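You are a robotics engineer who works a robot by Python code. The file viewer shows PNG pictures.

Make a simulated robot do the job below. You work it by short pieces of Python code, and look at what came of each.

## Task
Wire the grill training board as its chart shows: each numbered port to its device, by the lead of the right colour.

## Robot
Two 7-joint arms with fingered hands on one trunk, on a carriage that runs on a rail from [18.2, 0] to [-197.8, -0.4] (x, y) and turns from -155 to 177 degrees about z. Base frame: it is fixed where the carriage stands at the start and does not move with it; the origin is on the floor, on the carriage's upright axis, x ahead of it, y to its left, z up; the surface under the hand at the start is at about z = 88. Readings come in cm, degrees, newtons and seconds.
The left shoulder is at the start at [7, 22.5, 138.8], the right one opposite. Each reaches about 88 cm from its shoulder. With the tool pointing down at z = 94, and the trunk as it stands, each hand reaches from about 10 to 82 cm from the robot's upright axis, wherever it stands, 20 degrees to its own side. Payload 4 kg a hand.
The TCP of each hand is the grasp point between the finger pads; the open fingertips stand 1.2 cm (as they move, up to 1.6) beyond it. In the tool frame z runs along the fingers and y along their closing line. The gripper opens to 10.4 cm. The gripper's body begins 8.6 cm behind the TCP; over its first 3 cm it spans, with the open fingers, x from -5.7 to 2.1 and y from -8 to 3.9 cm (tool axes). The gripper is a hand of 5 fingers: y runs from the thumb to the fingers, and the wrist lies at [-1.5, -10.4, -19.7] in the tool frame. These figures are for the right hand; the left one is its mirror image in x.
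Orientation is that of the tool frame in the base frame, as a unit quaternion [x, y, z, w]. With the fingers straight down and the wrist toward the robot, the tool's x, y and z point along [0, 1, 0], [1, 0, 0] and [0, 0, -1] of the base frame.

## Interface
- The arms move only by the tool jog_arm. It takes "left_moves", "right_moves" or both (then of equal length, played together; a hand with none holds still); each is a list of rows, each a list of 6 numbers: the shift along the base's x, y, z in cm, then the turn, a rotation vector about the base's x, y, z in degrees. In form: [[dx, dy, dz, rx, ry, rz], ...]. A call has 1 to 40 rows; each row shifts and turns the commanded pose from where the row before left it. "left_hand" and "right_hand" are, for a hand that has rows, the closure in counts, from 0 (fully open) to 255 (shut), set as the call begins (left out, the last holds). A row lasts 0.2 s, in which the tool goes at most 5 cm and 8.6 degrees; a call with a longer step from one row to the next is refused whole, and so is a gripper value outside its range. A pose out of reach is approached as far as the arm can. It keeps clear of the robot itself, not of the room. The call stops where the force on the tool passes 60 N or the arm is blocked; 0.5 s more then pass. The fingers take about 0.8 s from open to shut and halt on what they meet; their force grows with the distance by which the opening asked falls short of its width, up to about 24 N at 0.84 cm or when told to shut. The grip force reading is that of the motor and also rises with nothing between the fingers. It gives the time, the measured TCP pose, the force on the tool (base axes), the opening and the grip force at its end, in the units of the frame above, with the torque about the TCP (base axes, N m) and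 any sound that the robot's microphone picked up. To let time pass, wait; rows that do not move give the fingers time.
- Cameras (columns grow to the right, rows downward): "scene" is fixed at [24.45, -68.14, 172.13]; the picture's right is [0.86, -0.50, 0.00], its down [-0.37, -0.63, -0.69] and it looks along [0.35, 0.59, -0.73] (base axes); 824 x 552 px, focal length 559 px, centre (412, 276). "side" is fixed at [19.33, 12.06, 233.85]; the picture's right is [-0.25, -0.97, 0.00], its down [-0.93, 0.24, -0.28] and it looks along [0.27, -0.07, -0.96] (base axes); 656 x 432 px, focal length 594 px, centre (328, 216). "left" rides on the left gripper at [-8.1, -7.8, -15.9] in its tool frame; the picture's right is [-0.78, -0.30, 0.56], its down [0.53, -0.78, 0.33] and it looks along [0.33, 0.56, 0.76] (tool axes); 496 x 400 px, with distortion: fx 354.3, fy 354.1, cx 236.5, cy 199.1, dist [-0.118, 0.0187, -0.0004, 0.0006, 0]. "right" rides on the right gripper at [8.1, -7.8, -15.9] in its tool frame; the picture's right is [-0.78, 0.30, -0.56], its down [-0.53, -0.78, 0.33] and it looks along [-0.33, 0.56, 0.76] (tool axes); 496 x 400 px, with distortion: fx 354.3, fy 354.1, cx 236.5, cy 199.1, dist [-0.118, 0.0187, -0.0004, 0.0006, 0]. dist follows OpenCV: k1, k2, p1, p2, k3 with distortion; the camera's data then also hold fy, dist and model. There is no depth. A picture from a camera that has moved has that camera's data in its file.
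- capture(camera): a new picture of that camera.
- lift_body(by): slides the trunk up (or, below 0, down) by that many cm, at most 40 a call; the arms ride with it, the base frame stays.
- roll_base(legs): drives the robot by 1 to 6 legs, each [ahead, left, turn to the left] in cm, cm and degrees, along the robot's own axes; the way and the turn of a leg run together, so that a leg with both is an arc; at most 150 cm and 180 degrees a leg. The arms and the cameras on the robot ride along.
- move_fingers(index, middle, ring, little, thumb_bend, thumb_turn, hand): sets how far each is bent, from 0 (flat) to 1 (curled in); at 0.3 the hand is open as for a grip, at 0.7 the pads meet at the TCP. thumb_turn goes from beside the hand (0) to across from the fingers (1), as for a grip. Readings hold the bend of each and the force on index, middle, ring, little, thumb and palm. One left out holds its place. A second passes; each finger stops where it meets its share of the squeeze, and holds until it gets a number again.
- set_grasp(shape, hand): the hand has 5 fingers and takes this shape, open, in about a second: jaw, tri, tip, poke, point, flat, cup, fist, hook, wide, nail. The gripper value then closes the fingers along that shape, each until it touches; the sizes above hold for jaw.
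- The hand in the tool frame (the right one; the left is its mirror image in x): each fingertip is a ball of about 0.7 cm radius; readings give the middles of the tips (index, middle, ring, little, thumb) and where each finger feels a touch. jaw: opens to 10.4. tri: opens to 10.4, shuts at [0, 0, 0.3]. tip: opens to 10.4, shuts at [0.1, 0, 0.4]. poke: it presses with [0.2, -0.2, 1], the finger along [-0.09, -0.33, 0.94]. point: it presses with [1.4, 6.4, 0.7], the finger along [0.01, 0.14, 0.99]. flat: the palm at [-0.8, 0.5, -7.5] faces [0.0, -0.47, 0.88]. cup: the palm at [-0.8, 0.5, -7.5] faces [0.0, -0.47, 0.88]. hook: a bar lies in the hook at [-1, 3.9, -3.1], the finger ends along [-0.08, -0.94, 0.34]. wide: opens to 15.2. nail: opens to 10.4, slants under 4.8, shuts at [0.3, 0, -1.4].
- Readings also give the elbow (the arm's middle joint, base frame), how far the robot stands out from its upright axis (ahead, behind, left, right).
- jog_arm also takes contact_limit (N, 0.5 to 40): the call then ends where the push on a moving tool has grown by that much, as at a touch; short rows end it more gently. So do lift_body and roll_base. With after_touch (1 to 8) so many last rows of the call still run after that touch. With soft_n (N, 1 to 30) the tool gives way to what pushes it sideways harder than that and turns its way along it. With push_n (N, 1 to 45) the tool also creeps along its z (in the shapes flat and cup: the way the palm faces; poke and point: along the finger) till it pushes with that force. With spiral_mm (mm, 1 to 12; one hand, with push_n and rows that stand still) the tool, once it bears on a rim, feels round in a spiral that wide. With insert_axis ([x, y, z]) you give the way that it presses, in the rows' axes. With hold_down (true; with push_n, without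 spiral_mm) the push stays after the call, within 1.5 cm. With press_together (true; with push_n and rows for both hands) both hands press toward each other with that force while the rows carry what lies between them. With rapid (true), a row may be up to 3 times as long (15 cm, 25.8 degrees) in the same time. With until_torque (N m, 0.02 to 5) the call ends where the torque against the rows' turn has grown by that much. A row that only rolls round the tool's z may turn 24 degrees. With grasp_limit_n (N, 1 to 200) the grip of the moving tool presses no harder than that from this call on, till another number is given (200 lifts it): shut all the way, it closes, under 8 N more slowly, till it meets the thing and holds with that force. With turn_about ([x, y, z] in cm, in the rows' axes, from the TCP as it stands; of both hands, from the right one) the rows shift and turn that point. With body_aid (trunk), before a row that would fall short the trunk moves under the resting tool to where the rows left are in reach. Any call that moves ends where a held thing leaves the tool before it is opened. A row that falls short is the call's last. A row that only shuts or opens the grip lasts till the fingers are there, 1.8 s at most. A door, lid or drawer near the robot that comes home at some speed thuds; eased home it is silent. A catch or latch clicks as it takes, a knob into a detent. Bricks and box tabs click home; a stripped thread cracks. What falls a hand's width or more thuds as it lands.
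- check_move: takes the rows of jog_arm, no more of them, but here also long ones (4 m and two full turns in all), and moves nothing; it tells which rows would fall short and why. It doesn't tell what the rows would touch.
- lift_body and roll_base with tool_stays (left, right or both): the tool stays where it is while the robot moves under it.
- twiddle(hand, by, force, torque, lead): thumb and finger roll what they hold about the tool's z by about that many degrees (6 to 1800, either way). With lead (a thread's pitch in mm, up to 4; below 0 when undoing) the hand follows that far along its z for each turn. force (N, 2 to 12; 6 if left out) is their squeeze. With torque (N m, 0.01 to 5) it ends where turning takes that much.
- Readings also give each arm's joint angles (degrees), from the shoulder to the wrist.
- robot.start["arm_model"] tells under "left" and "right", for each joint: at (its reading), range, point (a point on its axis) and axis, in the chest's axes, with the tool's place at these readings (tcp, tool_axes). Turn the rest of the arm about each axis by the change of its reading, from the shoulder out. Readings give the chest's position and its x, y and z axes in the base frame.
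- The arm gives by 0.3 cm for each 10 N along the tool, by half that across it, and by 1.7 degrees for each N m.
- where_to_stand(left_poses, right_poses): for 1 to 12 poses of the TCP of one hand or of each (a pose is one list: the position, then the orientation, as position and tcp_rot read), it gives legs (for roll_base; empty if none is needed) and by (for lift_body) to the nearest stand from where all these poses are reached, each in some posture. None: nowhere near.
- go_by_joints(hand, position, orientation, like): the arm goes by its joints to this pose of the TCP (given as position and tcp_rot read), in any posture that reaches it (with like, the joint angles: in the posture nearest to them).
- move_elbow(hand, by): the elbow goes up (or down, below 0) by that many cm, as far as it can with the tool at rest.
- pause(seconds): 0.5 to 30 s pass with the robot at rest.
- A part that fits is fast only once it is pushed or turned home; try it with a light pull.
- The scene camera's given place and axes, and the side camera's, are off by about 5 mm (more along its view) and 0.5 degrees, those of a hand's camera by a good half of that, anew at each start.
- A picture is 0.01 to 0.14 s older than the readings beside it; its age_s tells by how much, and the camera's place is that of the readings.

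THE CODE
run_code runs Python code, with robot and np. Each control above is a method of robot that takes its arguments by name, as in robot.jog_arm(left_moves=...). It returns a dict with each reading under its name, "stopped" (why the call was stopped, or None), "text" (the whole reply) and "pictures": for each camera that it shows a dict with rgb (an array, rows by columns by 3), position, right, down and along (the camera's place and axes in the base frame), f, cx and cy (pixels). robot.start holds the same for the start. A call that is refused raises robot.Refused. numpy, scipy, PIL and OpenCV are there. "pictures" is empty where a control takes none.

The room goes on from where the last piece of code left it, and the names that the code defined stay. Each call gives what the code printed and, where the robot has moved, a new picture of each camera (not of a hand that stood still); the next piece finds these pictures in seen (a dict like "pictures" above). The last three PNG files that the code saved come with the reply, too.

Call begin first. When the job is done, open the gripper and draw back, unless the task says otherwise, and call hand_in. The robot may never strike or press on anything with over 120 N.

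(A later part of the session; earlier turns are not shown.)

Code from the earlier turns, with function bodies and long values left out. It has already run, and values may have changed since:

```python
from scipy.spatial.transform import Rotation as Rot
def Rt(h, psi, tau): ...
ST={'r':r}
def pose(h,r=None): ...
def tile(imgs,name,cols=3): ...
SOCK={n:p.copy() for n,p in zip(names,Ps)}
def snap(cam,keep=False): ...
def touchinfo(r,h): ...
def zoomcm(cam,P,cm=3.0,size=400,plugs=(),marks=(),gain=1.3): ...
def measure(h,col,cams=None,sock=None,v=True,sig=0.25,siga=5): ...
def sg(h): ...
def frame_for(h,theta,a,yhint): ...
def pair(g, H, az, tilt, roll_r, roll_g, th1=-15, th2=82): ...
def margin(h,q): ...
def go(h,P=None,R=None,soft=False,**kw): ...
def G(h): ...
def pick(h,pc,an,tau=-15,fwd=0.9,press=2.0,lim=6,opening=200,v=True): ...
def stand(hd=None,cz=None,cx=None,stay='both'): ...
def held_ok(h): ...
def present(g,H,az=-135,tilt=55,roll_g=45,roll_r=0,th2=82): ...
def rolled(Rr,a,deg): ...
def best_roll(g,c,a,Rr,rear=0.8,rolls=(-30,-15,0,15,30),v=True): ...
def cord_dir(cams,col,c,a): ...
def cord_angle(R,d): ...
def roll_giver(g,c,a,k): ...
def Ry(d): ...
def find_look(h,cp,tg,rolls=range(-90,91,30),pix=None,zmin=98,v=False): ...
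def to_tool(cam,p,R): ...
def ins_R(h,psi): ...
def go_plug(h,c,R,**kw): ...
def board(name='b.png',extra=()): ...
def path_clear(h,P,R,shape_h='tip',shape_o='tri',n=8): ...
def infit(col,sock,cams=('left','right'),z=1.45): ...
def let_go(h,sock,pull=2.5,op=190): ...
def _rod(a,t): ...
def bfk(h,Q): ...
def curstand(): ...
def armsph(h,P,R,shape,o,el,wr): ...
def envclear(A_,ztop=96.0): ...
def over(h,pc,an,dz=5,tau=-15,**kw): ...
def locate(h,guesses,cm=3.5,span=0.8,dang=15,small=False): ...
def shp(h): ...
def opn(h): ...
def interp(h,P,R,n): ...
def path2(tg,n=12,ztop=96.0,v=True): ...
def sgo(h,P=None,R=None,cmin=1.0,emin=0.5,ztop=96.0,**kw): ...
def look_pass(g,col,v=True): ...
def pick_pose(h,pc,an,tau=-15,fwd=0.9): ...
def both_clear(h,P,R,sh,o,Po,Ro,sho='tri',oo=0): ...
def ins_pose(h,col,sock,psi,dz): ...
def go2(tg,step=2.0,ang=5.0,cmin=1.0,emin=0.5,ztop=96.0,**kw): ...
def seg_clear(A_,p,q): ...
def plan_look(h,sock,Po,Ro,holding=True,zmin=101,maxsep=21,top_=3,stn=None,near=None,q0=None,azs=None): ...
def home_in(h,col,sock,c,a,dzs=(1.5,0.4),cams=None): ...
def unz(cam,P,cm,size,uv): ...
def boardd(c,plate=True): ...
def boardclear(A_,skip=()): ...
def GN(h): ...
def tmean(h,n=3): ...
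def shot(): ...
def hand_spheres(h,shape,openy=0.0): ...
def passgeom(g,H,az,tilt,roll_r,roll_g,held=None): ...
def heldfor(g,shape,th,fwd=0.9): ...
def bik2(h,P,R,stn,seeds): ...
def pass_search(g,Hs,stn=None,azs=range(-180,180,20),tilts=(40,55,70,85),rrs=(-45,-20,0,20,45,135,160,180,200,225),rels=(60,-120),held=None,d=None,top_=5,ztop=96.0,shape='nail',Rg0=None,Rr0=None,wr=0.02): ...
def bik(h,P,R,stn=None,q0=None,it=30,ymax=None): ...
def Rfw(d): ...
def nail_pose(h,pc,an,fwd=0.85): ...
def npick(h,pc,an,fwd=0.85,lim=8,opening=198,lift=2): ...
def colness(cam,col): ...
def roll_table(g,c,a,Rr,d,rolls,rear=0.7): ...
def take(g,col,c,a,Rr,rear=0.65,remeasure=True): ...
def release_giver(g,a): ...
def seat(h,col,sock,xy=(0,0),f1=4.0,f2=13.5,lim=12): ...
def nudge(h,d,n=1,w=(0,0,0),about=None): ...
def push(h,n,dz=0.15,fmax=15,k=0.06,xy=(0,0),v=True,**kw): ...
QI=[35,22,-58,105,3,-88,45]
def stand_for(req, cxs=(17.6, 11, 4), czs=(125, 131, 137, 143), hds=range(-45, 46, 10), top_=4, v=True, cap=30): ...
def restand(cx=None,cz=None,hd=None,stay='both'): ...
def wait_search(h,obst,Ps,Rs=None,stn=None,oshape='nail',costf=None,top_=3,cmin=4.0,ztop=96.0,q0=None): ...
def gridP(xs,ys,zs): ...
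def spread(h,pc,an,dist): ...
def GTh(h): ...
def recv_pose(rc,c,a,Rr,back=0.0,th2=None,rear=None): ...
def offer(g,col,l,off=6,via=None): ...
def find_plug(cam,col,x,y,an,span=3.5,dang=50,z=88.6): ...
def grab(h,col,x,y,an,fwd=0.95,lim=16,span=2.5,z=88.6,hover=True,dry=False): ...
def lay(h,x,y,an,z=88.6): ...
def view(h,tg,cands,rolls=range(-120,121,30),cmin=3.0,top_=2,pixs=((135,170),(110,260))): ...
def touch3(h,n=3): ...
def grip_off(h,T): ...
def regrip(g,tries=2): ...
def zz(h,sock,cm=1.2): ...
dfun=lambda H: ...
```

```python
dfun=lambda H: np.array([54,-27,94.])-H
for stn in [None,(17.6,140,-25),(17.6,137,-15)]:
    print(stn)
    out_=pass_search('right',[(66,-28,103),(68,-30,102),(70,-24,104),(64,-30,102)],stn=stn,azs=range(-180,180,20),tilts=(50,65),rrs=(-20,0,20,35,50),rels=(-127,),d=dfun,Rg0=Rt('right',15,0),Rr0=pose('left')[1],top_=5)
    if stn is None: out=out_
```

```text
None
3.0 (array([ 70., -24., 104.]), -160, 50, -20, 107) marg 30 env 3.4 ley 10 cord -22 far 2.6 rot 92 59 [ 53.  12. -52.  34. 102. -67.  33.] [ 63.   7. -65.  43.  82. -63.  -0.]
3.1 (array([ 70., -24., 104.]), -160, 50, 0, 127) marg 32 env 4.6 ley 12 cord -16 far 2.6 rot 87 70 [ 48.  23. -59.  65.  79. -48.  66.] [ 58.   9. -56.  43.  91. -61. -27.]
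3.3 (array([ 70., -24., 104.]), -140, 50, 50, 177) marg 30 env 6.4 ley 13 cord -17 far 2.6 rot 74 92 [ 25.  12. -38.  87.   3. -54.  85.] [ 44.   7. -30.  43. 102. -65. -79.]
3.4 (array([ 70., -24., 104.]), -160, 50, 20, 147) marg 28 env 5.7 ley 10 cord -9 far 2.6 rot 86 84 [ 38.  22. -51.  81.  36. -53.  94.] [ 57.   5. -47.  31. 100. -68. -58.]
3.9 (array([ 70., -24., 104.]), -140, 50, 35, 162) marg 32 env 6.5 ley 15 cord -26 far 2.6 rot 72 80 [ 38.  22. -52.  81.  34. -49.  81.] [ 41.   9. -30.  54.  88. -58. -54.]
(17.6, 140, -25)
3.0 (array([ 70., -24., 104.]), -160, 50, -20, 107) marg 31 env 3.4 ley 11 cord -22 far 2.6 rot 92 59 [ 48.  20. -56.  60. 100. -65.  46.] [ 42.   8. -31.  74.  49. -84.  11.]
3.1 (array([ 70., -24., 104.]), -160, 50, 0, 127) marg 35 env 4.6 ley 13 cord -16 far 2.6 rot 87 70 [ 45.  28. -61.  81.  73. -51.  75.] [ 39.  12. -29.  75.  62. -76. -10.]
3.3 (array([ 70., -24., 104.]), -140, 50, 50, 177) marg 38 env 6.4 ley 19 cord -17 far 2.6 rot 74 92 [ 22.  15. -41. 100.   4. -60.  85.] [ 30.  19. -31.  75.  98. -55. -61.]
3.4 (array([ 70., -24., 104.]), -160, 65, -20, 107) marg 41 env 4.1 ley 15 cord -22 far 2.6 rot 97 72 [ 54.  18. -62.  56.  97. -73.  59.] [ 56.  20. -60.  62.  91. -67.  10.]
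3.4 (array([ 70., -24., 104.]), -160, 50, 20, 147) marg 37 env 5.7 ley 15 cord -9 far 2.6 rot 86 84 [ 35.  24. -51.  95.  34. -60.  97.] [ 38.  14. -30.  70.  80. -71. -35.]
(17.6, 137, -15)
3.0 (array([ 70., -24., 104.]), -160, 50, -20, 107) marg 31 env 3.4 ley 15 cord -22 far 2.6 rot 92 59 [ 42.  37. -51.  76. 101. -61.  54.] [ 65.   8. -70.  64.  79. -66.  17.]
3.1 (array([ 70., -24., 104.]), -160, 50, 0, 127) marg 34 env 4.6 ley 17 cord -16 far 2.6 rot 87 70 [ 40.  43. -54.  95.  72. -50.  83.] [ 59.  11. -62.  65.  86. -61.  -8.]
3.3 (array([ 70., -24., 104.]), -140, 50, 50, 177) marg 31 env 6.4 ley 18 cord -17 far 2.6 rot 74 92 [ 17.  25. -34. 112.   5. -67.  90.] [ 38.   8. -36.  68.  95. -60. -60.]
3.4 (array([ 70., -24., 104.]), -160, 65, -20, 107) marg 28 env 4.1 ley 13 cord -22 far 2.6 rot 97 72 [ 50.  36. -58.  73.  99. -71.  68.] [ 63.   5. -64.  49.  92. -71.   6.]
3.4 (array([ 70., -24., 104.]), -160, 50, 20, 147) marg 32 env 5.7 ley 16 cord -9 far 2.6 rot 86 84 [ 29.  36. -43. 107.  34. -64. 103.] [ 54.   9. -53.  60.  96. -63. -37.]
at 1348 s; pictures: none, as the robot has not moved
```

```python
l=(np.array([70,-24,104.]),-160,50,10,137)
a,Pg,Rg,Pr,Rr=passgeom('right',*l);print(Pr,Rr[:,2],Pg,Rg[:,2])
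sgo('left',[66,-6,112],None,v=False)
sgo('left',Pr-11*Rr[:,2]+[0,3,0],Rr,left_hand=183,grasp_limit_n=6)
c,a,Rr=offer('right','pink',l)
```

```text
[ 70.59 -23.68 104.56] [-0.42 -0.22 -0.88] [ 69.78 -23.67 102.24] [ 0.21  0.8  -0.56]
path: hands 9.8 (end 14.3) | left marg 7 ely 23 env [17.7  9.7 28.  25.9]
path: hands 9.1 (end 9.1) | left marg 8 ely 25 env [22.8 14.8 18.5 23.8]
left p [ 75.23 -18.3  114.24] z [-0.42 -0.22 -0.88] y [ 0.24 -0.96  0.13] F [-0.5, 0.7, -0.4] w 2.85 gf 0.0 q [60.4, 11.4, -35.0, 44.2, 84.2, -78.3, -36.4] elb [55.38, 13.93, 127.53] stop: None
path: hands 8.3 (end 9.6) | right marg 44 ely -42 env [12.3  7.  20.9 78.7]
right p [ 69.83 -23.52 102.25] z [ 0.21  0.8  -0.56] y [ 0.66 -0.53 -0.53] F [0.1, 0.5, -0.1] w 0.35 gf 15.9 q [43.2, 23.5, -55.1, 74.1, 56.9, -48.6, 81.6] elb [26.64, -42.44, 120.49] stop: None
right gf 16.1 touch [[0.19, 0.15, -0.99], None, None, None, [0.33, -0.88, -1.28]]
path: hands 4.2 (end 4.2) | left marg 30 ely 14 env [20.5 12.5 18.2 35.2]
left p [ 73.09 -22.34 109.83] z [-0.43 -0.22 -0.88] y [ 0.23 -0.97  0.13] F [-0.3, -0.2, 0.0] w 2.85 gf 0.0 q [58.6, 5.8, -36.0, 38.7, 82.4, -73.3, -39.7] elb [54.16, 10.44, 126.71] stop: None
meas tip [ 68.22 -24.97 101.98] axis [-0.71 -0.36 -0.61]  [[17.8, 3.9, 3.3], [14.7, 2.3, 2.6]] nref [5, 3] tool [ 1.   -0.26 -1.09] [-0.99  0.05 -0.1 ] gf 15.5
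c [ 70.13 -24.   103.62] cord [ 0.1  -0.07  0.99] 1.88 angle to rear 50
-20 clr 0.06 cord 4 152 marg 30 | -10 clr 0.09 cord 20 151 marg 30 | 0 clr 0.09 cord 35 150 marg 29 | 10 clr -0.04 cord 49 147 marg 27 | 20 clr -0.16 cord 62 144 marg 22 |
at 1362 s; pictures: scene, right, left, side, m.png
```

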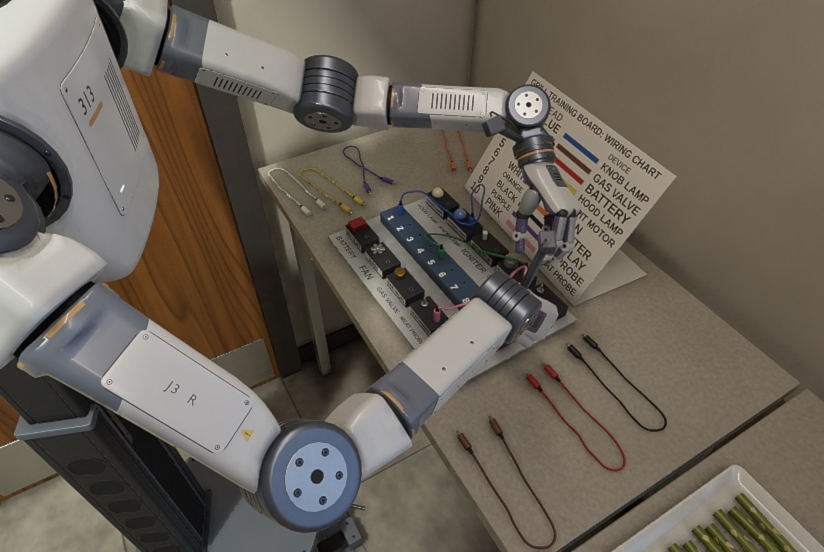

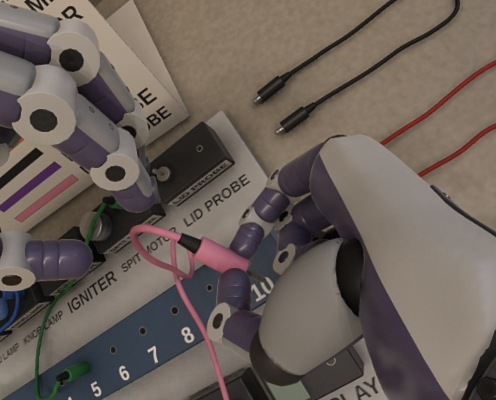

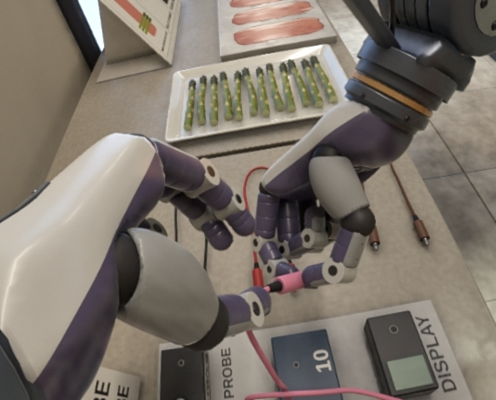

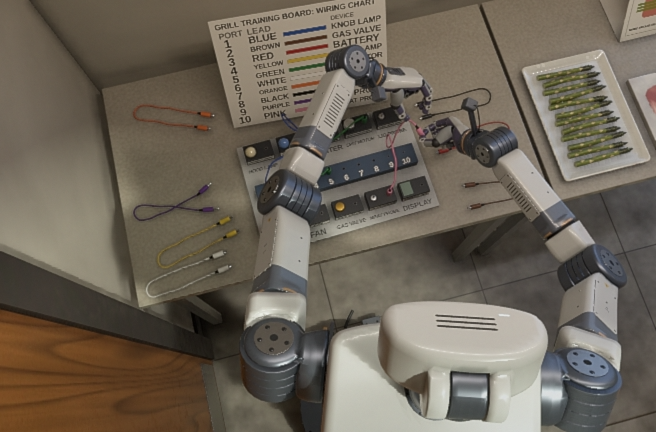

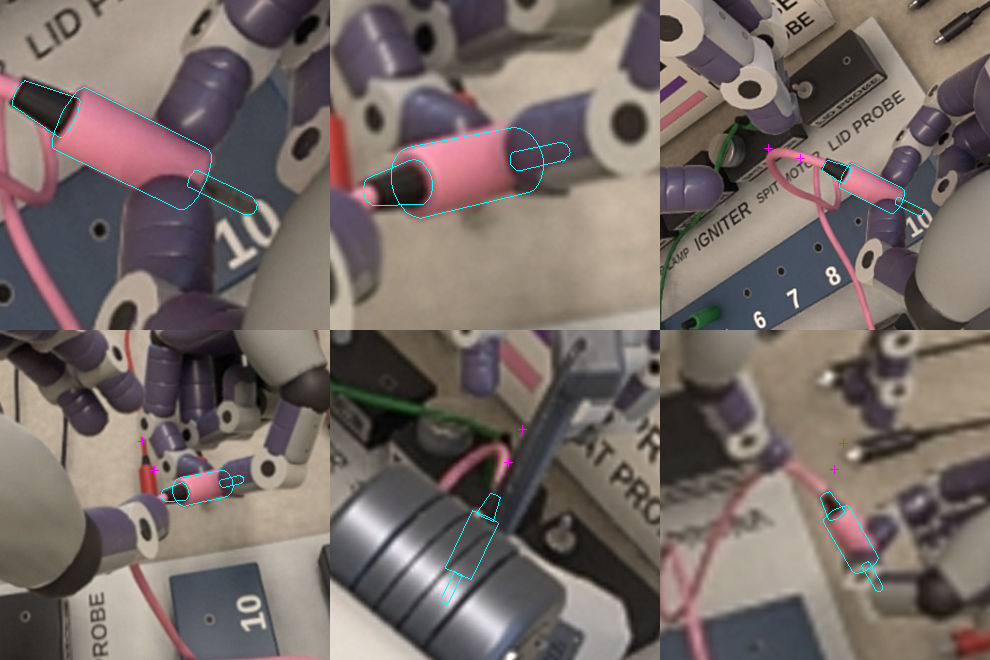

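```python
ok,c,a,ims=take('right','pink',c,a,rolled(Rr,a,-8),rear=0.6);print(ok);tile(ims,'m.png')
```

```text
meas tip [ 68.16 -25.08 102.18] axis [-0.73 -0.39 -0.56]  [[17.2, 3.9, 3.5], [12.1, 1.7, 2.9]] nref [5, 2] tool [ 1.03 -0.27 -1.14] [-0.99  0.02 -0.16] gf 15.6
moved [ 0.01 -0.02  0.06]
clr 0.10
closed [4.6, 1.7, 0.1, 0.0, 5.3, 0.0] [[-0.63, 0.62, 0.65], [0.48, 0.5, 0.19], None, None, [-0.06, -0.47, 0.29]] giver [18.5, 0.1, 0.1, 0.0, 16.2, 0.0] [[0.2, 0.24, -1.08], None, None, None, [0.18, -0.85, -1.31]]
True
at 1371 s; pictures: scene, left, side, m.png
```

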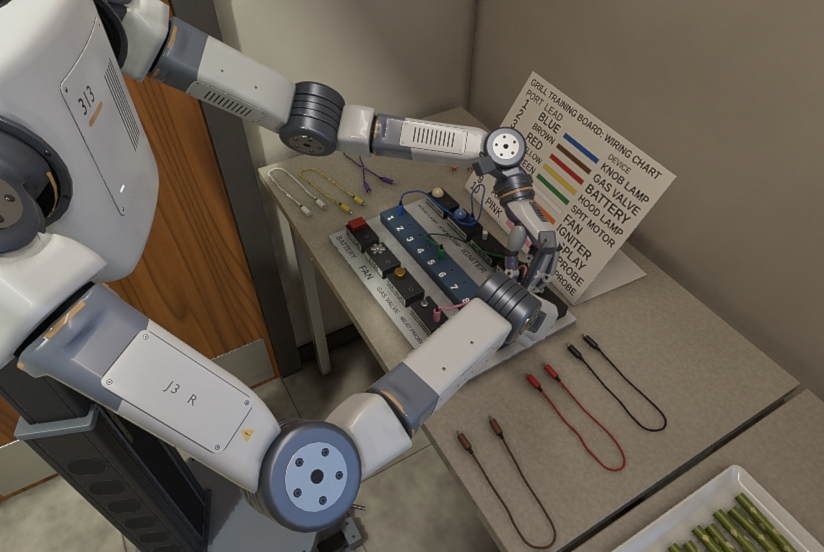

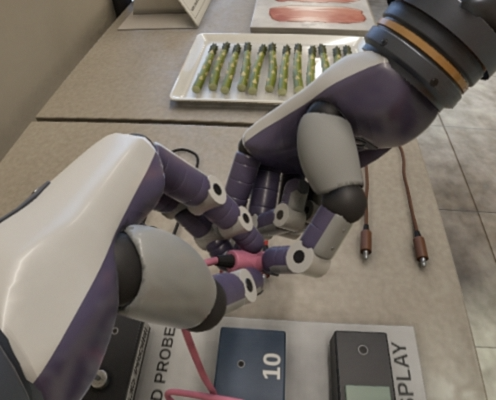

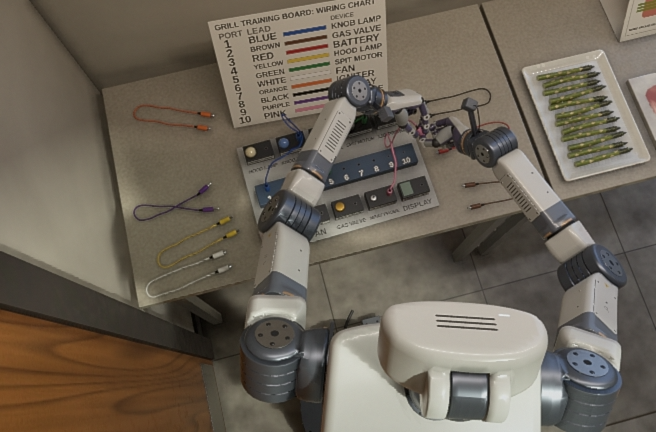

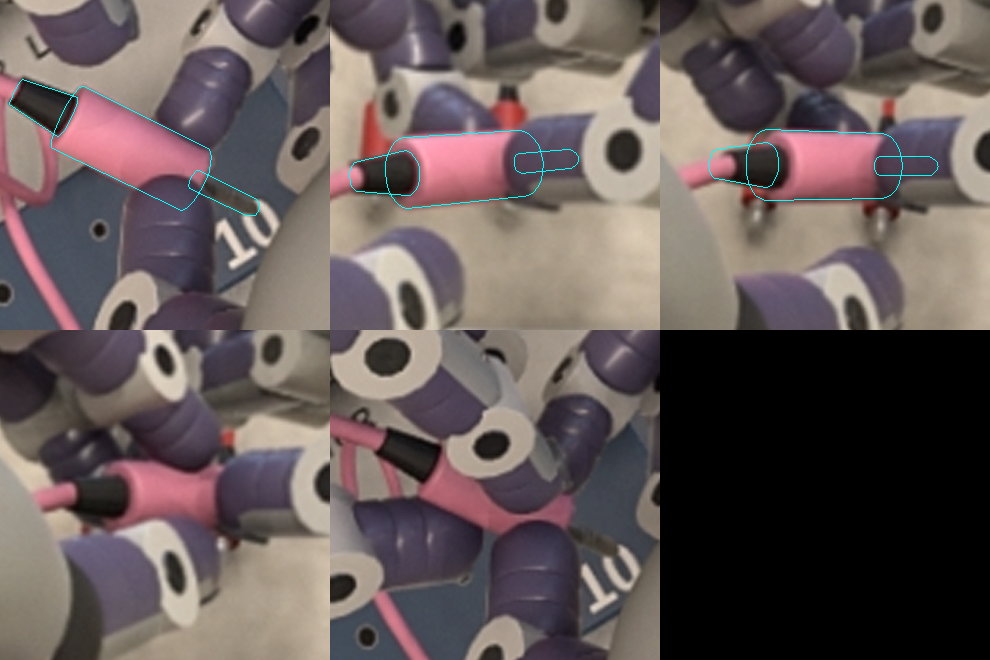

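```python
release_giver('right',a)
c,a,tip,ims=measure('left','pink',['left','right']);tile(ims,'m.png')
for psi in (0,20,40,60):
    Pi,Ri=ins_pose('left','pink','p10',psi,1.0);o=bik('left',Pi,Ri);print(psi,o['marg'],o['q'].round())
stand_for([('left',*ins_pose('left','pink','p10',20,1.0),QI),('left',*ins_pose('left','pink','p10',20,8.0),QI)])
```

```text
released 5.5 [3.6, 1.9, 0.0, 0.0, 5.7, 0.0] [[-0.64, 0.5, 0.6], [0.56, 0.47, 0.22], None, None, [0.06, -0.47, 0.3]]
held 6.2 [4.4, 1.8, 0.0, 0.0, 6.2, 0.0] [[-0.65, 0.5, 0.54], [0.56, 0.52, 0.17], None, None, [-0.03, -0.42, 0.31]]
meas tip [ 68.3  -24.92 101.92] axis [-0.69 -0.35 -0.64]  [[12.4, 4.7, 1.5], [15.2, 5.3, 0.6]] nref [3, 6] tool [-0.26  0.08  0.85] [-0.28 -0.03  0.96] gf 5.8
0 [13.84] [[ 47.  -9. -60.  47.  -6. -83.  67.]]
20 [21.93] [[ 43.  -1. -60.  61.  -4. -75.  51.]]
40 [28.61] [[ 41.   6. -59.  69.   3. -64.  33.]]
60 [33.66] [[ 41.  11. -58.  72.  17. -53.  10.]]
[  4. 143. -35.] [40. 32.]
[  4. 143. -45.] [38. 29.]
[  4. 137. -25.] [29. 30.]
[ 11. 143. -25.] [28. 28.]
at 1376 s; pictures: scene, right, side, m.png
```

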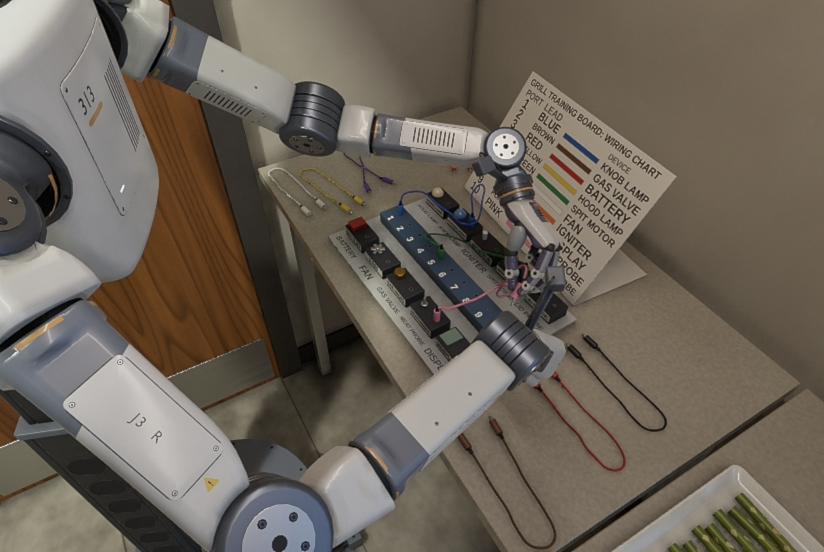

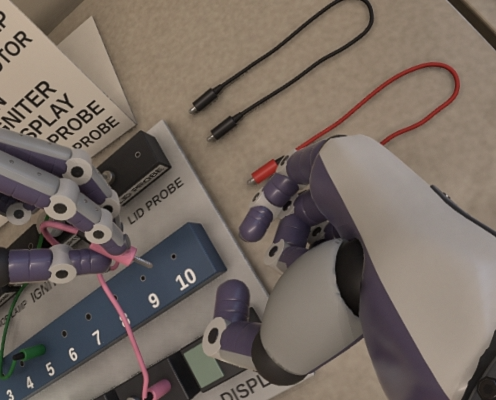

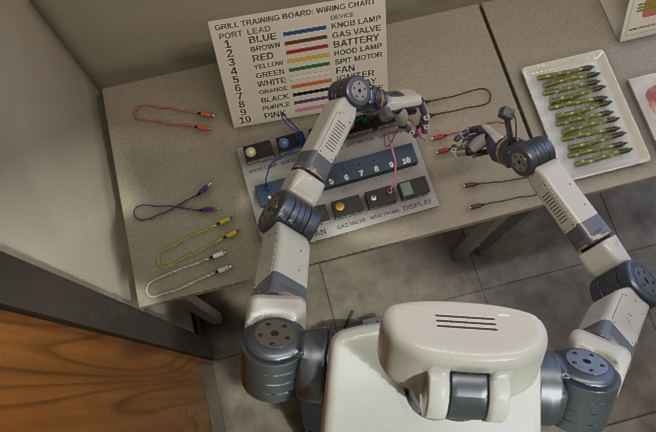

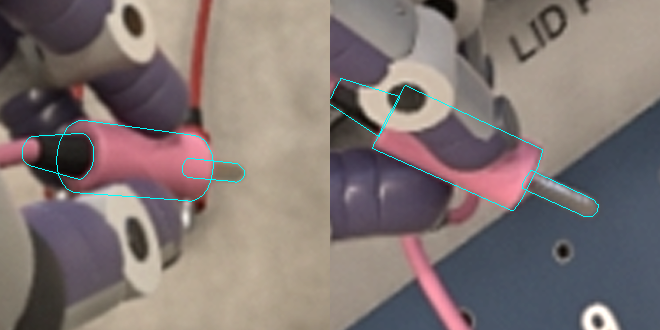

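```python
p=pose('right')[0];sgo('right',[62,-50,106],None,v=False)
restand(cx=8,hd=-30)
Pi,Ri=ins_pose('left','pink','p10',50,1.0)
sgo('left',[66,-34,103],Ri,step=1.5,ang=4);held_ok('left')
board()
```

```text
path: hands 6.4 (end 25.3) | right marg 57 ely -47 env [13.4  9.  26.1 84.5]
stand [  8.1 142.6 -30.1] elbows [51.39, 11.81, 121.09] [21.68, -46.23, 126.9]
path: hands 10.9 (end 10.9) | left marg 27 ely 12 env [13.7  6.6 16.8 36.6]
left p [ 66.08 -33.84 103.  ] z [ 0.23  0.16 -0.96] y [ 0.64 -0.77  0.02] F [0.1, -0.3, 0.2] w 0.35 gf 6.9 q [48.6, 2.9, -56.5, 66.1, 8.4, -68.1, 27.8] elb [47.97, 2.93, 120.79] stop: None
left gf 5.9 touch [[-0.61, 0.53, 0.5], [0.45, 0.49, 0.14], None, None, [-0.02, -0.47, 0.24]]
at 1388 s; pictures: scene, right, left, side, b.png
```

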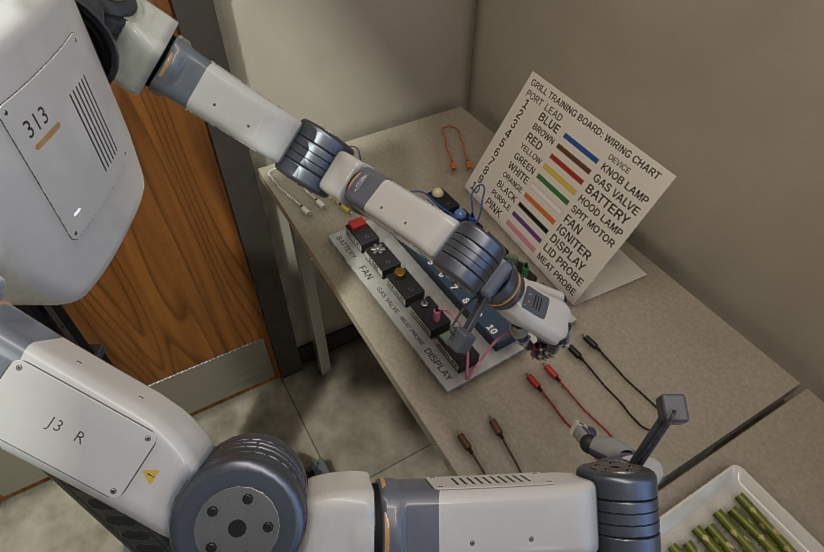

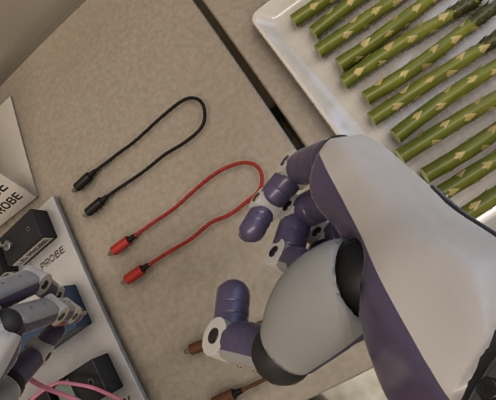

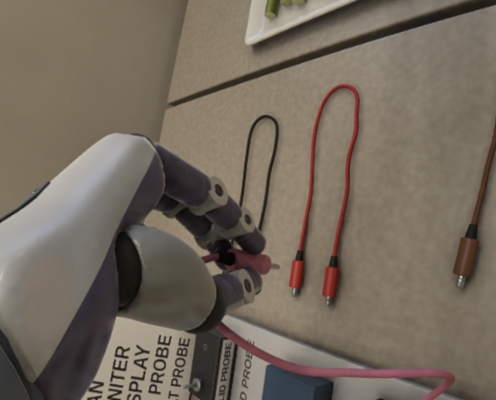

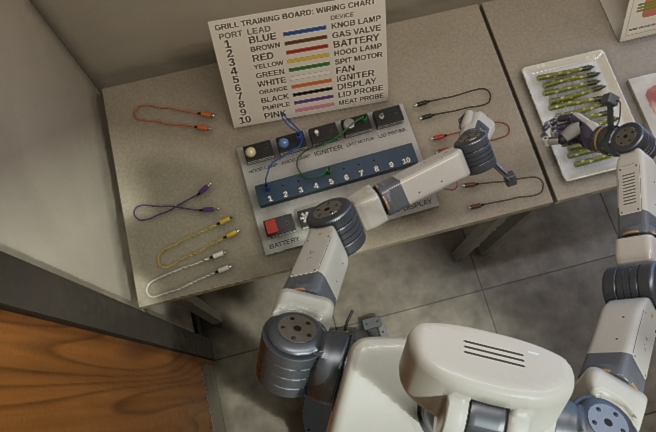

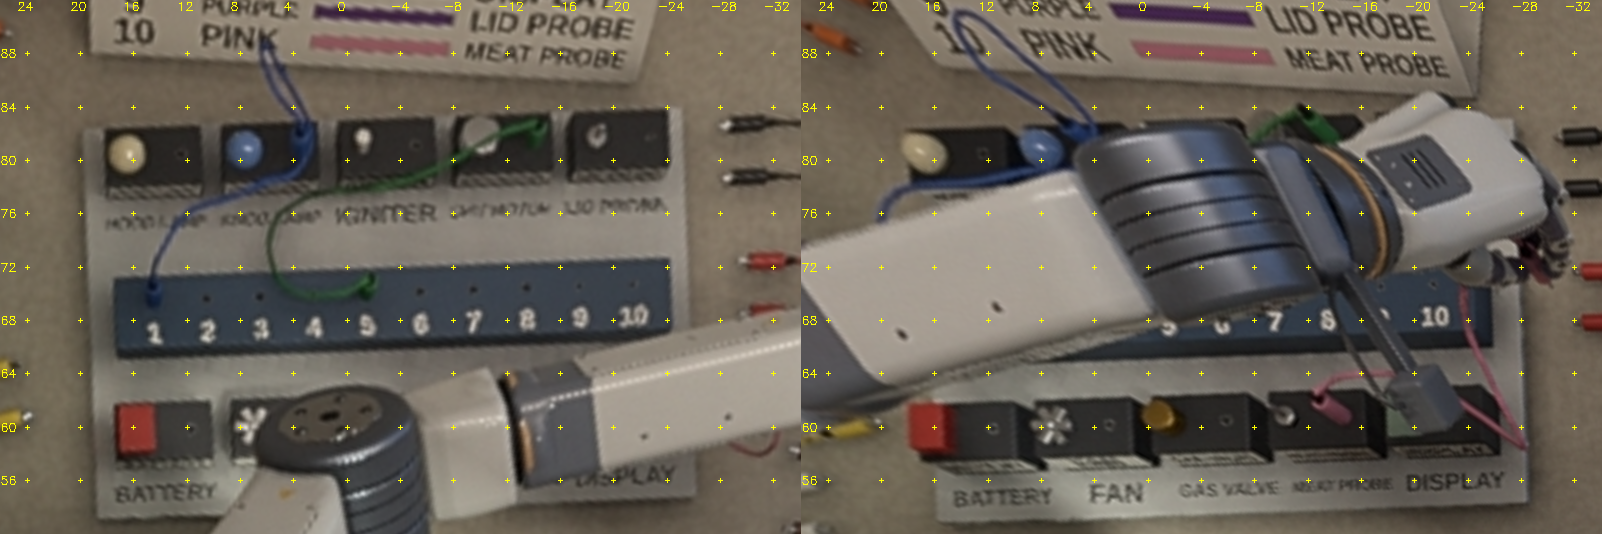

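```python
Pi,Ri=ins_pose('left','pink','p10',45,2.0)
sgo('left',Pi+[0,0,3.5],Ri,step=1.2,ang=4);held_ok('left')
lk=plan_look('right','p10',Pi,Ri,holding=False,azs=range(-140,-19,15),top_=6)
for x in lk[:6]: print('rot %.0f'%np.degrees(Rot.from_matrix(x[2]@pose('right')[1].T).magnitude()))
```

```text
path: hands 11.0 (end 22.7) | left marg 26 ely 14 env [11.8  3.8 19.3 34.4]
left p [ 70.6  -21.35 101.06] z [ 0.22  0.17 -0.96] y [ 0.71 -0.71  0.03] F [0.7, 0.0, 0.5] w 0.34 gf 6.3 q [40.5, 20.4, -52.5, 81.9, 10.3, -67.7, 28.6] elb [49.53, 14.03, 118.57] stop: None
left gf 5.5 touch [[-0.58, 0.53, 0.48], [0.49, 0.49, 0.4], None, None, [0.06, -0.33, 0.31]]
6.0 [ 62.2 -30.7 102.2] (32, -125, 12, -120) sin 0.79 occ 3.5 env 4.9 clr 3.7 [ 37.  14. -38.  51. 107. -68. 150.]
6.6 [ 60.  -33.9 103. ] (36, -125, 12, -120) sin 0.79 occ 3.5 env 8.0 clr 6.1 [ 37.  18. -38.  54. 110. -70. 151.]
6.9 [ 60.  -34.3 102.7] (36, -140, 12, -30) sin 0.70 occ 3.7 env 9.8 clr 6.4 [  42.    7.  -15.   29.  109.  -86. -145.]
7.0 [ 64.1 -30.9 103.5] (32, -140, 20, -30) sin 0.61 occ 3.5 env 8.3 clr 4.4 [  45.    4.  -22.   32.  106.  -77. -137.]
7.3 [ 64.6 -31.9 102.8] (32, -140, 20, -60) sin 0.61 occ 3.5 env 7.6 clr 3.4 [  37.   13.  -36.   59.   98.  -57. -142.]
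7.4 [ 66.2 -33.4 107.3] (36, -110, 28, -120) sin 0.76 occ 2.6 env 11.9 clr 6.8 [ 63.   3. -44.  20.  97. -87. 158.]
rot 134
rot 134
rot 149
rot 147
rot 171
rot 133
at 1397 s; pictures: scene, left, side
```

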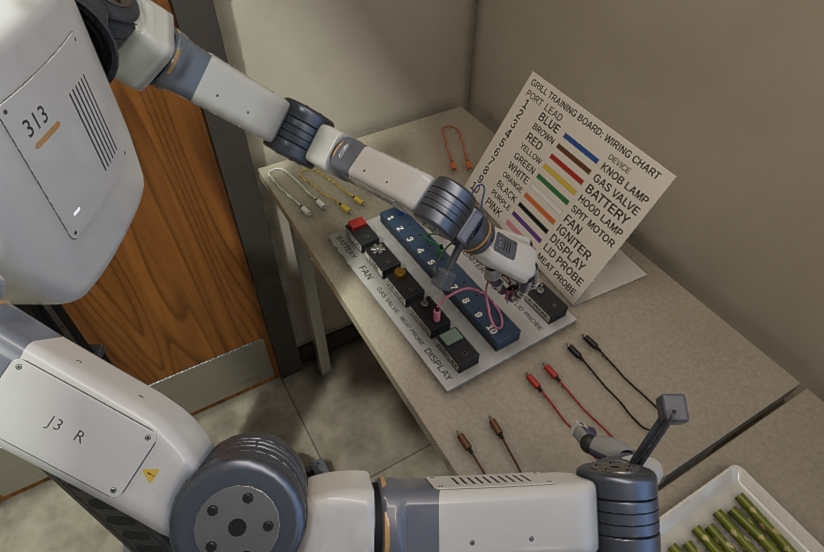

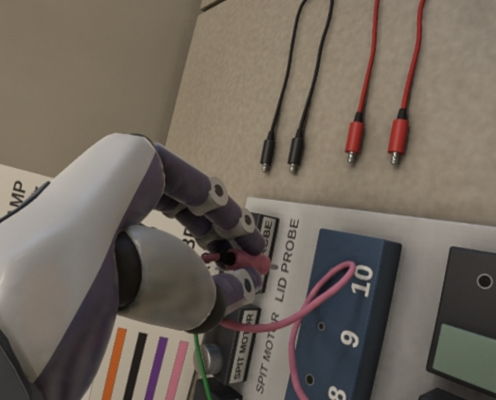

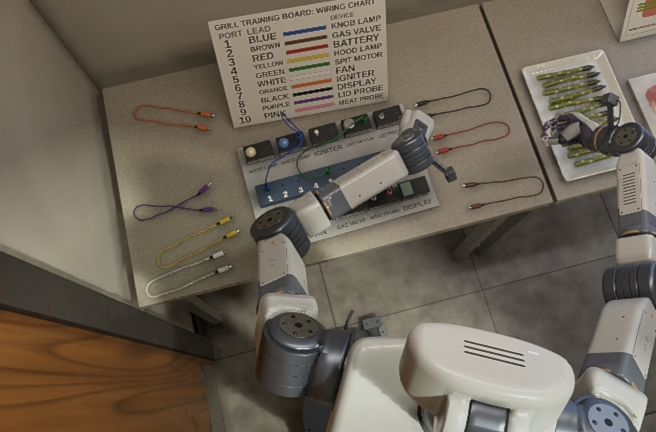

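```python
tile([zoomcm(snap(n),np.array([69,-19,95.]),8,600) for n in('left','scene')],'m.png')
for psi in (-20,0,20,80,100,120,140,160):
    P_,R_=ins_pose('left','pink','p10',psi,5.0);o=bik('left',P_,R_);print(psi,o['err'].round(2),o['marg'],o['q'].round())
```

```text
-20 [0.] [17.12] [[ 50.  -4. -44.  47. -11. -98.  76.]]
0 [0.] [23.28] [[ 44.   3. -47.  63.  -8. -92.  62.]]
20 [0.] [32.81] [[ 42.  11. -50.  74.  -2. -82.  48.]]
80 [0.] [53.29] [[ 46.  30. -59.  80.  44. -47. -11.]]
100 [0.] [55.38] [[ 52.  32. -66.  73.  74. -43. -46.]]
120 [0.] [52.28] [[ 55.  29. -66.  62.  95. -52. -81.]]
140 [0.] [43.42] [[  59.   22.  -65.   45.  103.  -69. -108.]]
160 [0.04] [5.48] [[  68.    5.  -66.    7.  104.  -87. -140.]]
at 1401 s; pictures: m.png
```

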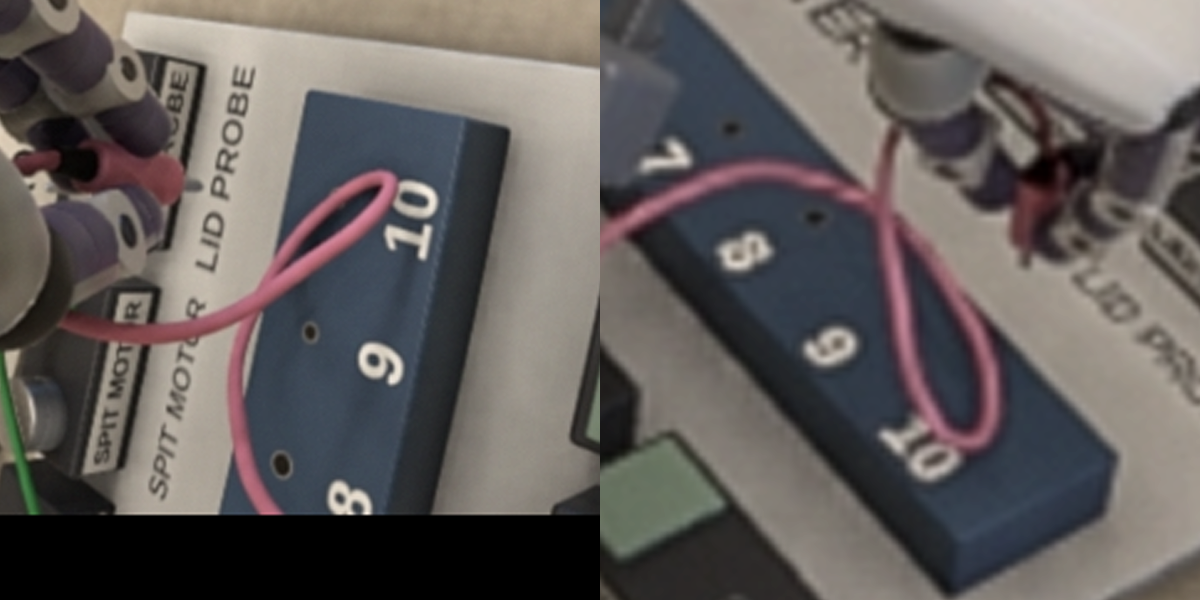

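```python
sgo('left',[66,-33,103],None,step=1.5,v=False)
Pi,Ri=ins_pose('left','pink','p10',115,2.0)
sgo('left',[64,-34,102],Ri,step=1.5,ang=5,v=False);held_ok('left')
im1=zoomcm(snap('scene'),np.array([66,-23,95.]),14,600)
sgo('left',[68,-27,100],Ri,step=1.2,v=False)
sgo('left',Pi+[0,0,2.5],Ri,step=1.2,ang=4);held_ok('left')
tile([im1,zoomcm(snap('scene'),np.array([66,-23,95.]),14,600)],'m.png')
```

```text
path: hands 11.8 (end 11.8) | left marg 27 ely 14 env [11.8  3.8 19.4 31.6]
path: hands 11.2 (end 11.7) | left marg 26 ely 8 env [12.7  8.5 26.3 38.9]
left gf 6.5 touch [[-0.6, 0.54, 0.51], [0.51, 0.49, 0.3], None, None, [0.04, -0.35, 0.29]]
path: hands 11.7 (end 19.7) | left marg 35 ely 12 env [10.7  2.9 21.9 36.9]
path: hands 19.6 (end 25.8) | left marg 44 ely 16 env [10.8  2.8 19.3 32.9]
left p [ 70.77 -21.2  100.01] z [ 0.24 -0.15 -0.96] y [-0.42 -0.91  0.03] F [0.6, -0.8, 0.2] w 0.34 gf 6.4 q [48.0, 27.2, -53.5, 64.4, 82.2, -54.7, -74.5] elb [53.17, 16.38, 122.94] stop: None
left gf 6.3 touch [[-0.6, 0.62, 0.5], [0.51, 0.48, 0.35], None, None, [-0.02, -0.44, 0.32]]
at 1417 s; pictures: scene, left, side, m.png
```

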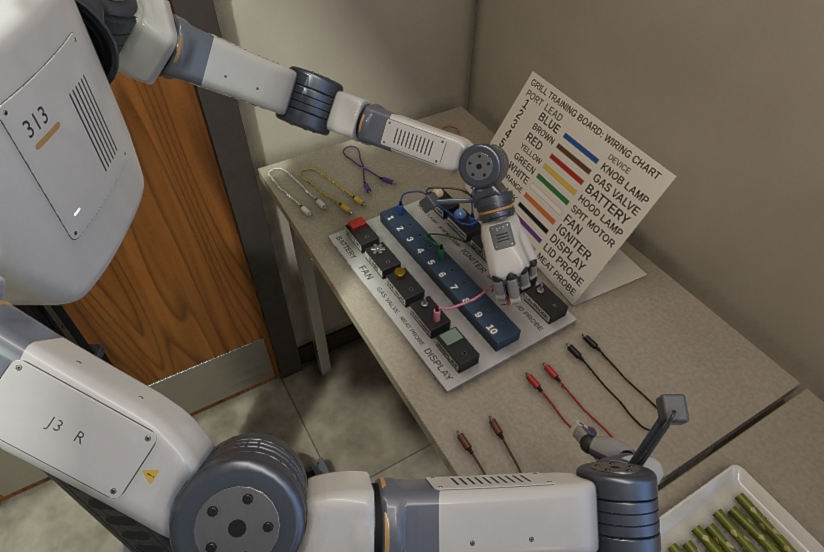

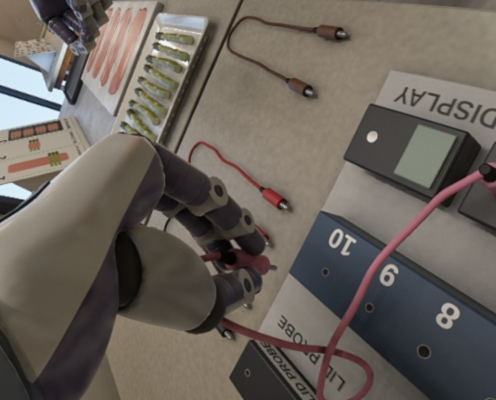

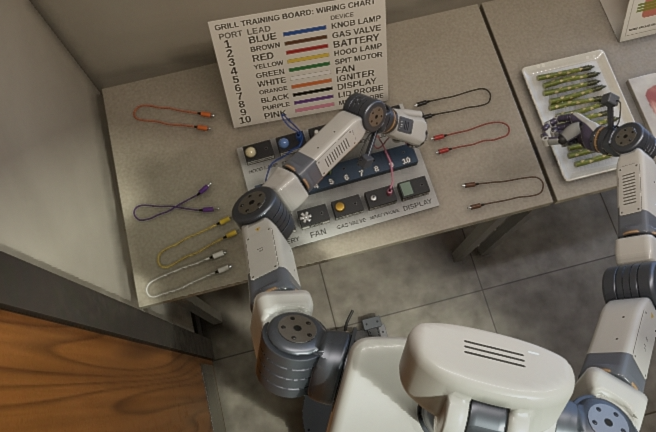

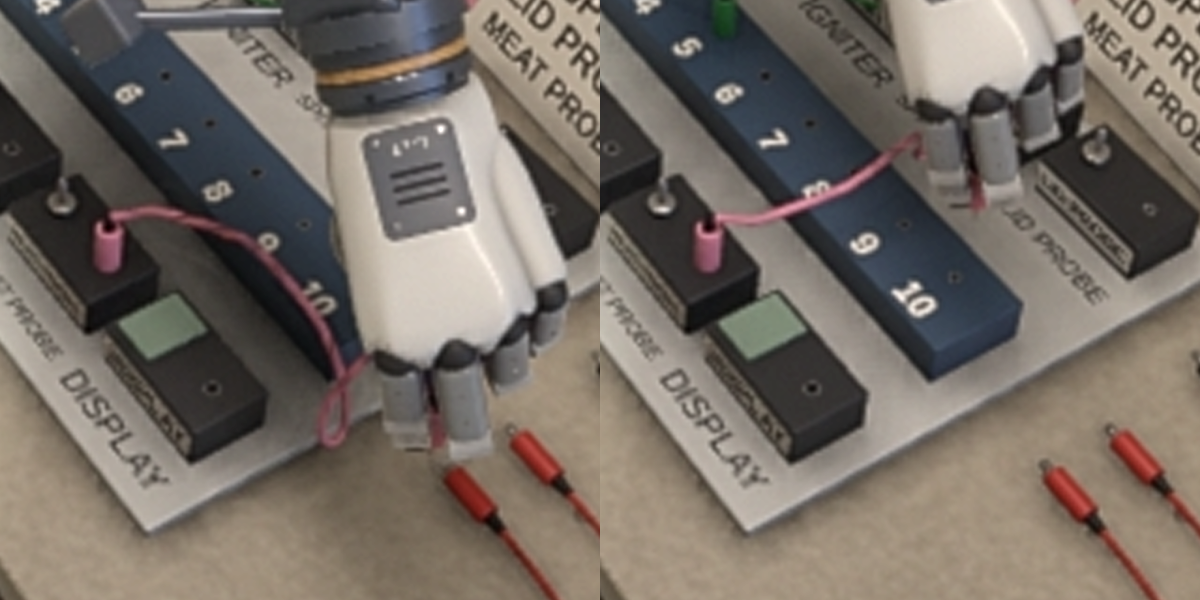

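```python
Pi,Ri=ins_pose('left','pink','p10',0,2.0)
sgo('left',[66,-25,103],Ri,step=1.2,ang=5,v=False);held_ok('left')
im1=zoomcm(snap('scene'),np.array([66,-20,95.]),14,600)
sgo('left',Pi+[0,0,1.5],Ri,step=1.2,ang=4);held_ok('left')
tile([im1,zoomcm(snap('scene'),np.array([66,-20,95.]),14,600)],'m.png')
```

```text
path: hands 10.5 (end 10.5) | left marg 16 ely 18 env [10.7  2.7 19.2 30.9]
left gf 6.7 touch [[-0.65, 0.55, 0.5], [0.52, 0.49, 0.32], None, None, [-0.01, -0.39, 0.29]]
path: hands 10.2 (end 12.9) | left marg 16 ely 4 env [ 9.8  1.8 18.1 41.4]
left p [ 70.72 -21.32  98.98] z [ 0.02  0.27 -0.96] y [1.   0.01 0.03] F [-1.0, -0.8, 0.5] w 0.35 gf 5.8 q [43.8, 2.8, -47.3, 60.0, -9.1, -89.4, 62.6] elb [46.68, 3.68, 118.91] stop: None
left gf 6.4 touch [[-0.6, 0.42, 0.48], [0.52, 0.52, 0.28], None, None, [0.0, -0.33, 0.33]]
at 1426 s; pictures: scene, left, side, m.png
```

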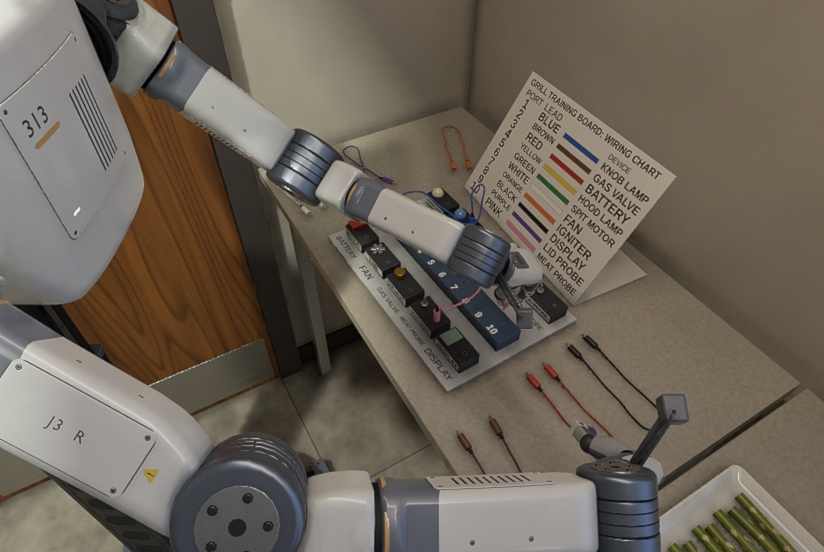

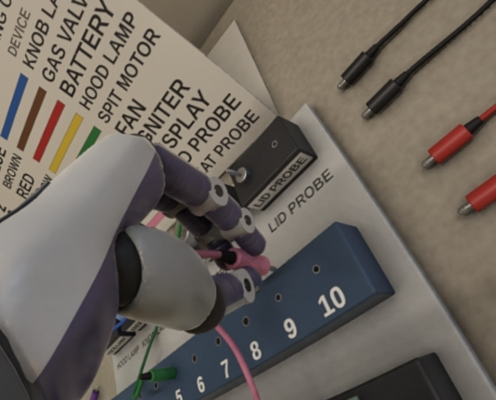

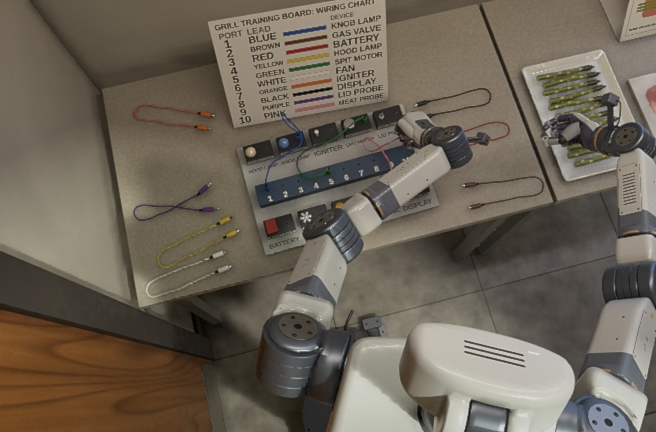

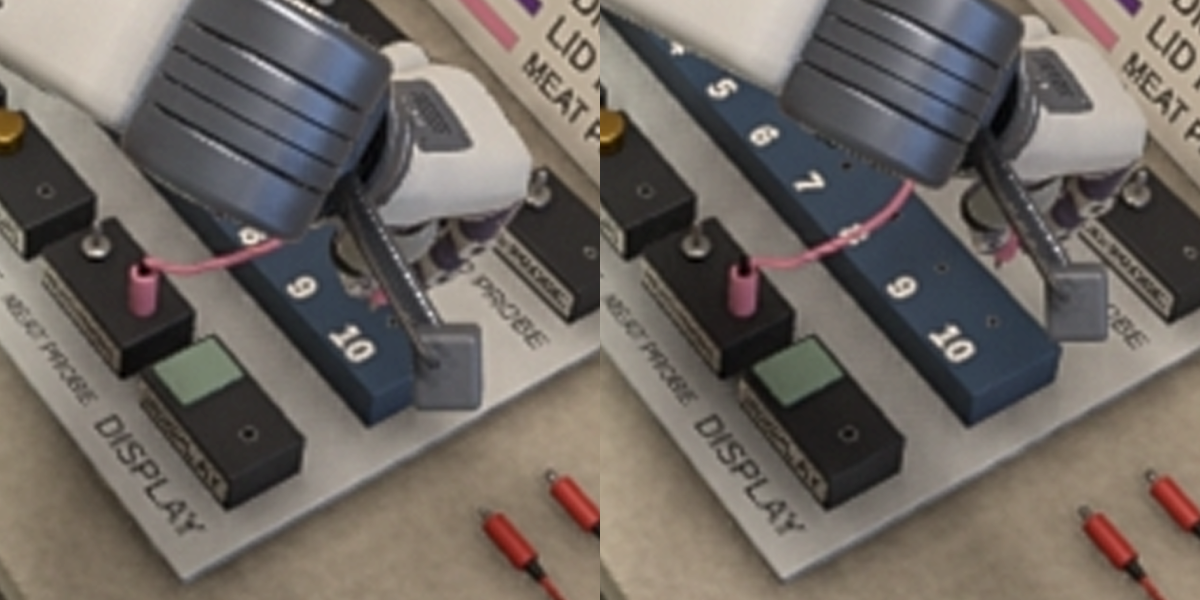

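```python
Pi,Ri=ins_pose('left','pink','p10',30,2.0)
sgo('left',Pi+[0,0,1],Ri,step=1.2,ang=4,v=False)
lk=plan_look('right','p10',Pi,Ri,holding=False,azs=range(-140,-19,15),top_=8)
for x in lk[:8]: print('rot %.0f'%np.degrees(Rot.from_matrix(x[2]@pose('right')[1].T).magnitude()),end=' ')
print(ST['r']['right_joint angles'])
```

```text
path: hands 13.0 (end 18.5) | left marg 26 ely 11 env [ 9.3  1.3 18.  34.6]
7.1 [ 60.  -33.9 103. ] (36, -125, 12, -120) sin 0.70 occ 3.7 env 8.0 clr 3.4 [ 37.  18. -38.  54. 110. -70. 151.]
8.3 [ 56.4 -29.9 102.7] (36, -140, 12, -120) sin 0.63 occ 3.8 env 5.2 clr 3.5 [ 23.  28. -45.  82. 106. -40. 157.]
8.3 [ 66.2 -33.4 107.3] (36, -110, 28, -120) sin 0.64 occ 2.9 env 11.9 clr 3.1 [ 63.   3. -44.  20.  97. -87. 157.]
8.4 [ 60.6 -35.2 102. ] (36, -140, 12, -60) sin 0.63 occ 3.8 env 9.2 clr 3.3 [  30.   13.  -23.   59.  101.  -65. -154.]
8.6 [ 62.4 -36.6 101.6] (36, -140, 20, -30) sin 0.52 occ 3.6 env 10.7 clr 4.3 [  39.   13.  -28.   49.  102.  -64. -123.]
9.1 [ 62.4 -35.9 102.7] (36, -140, 20, 0) sin 0.52 occ 3.6 env 11.4 clr 5.8 [  47.    5.  -14.   19.  110.  -79. -119.]
9.9 [ 63.1 -36.9 101.8] (36, -140, 28, 30) sin 0.41 occ 3.3 env 11.5 clr 9.2 [ 40.   8. -17.  35. 109. -63. -82.]
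10.0 [ 66.9 -35.6 105.4] (36, -125, 28, -60) sin 0.51 occ 3.2 env 12.0 clr 4.7 [  61.    2.  -36.   18.   97.  -79. -150.]
rot 134 rot 133 rot 133 rot 171 rot 142 rot 119 rot 88 rot 170 [58.5, 20.9, -46.2, 35.8, 85.2, -61.3, 32.2]
at 1429 s; pictures: scene, left, side
```

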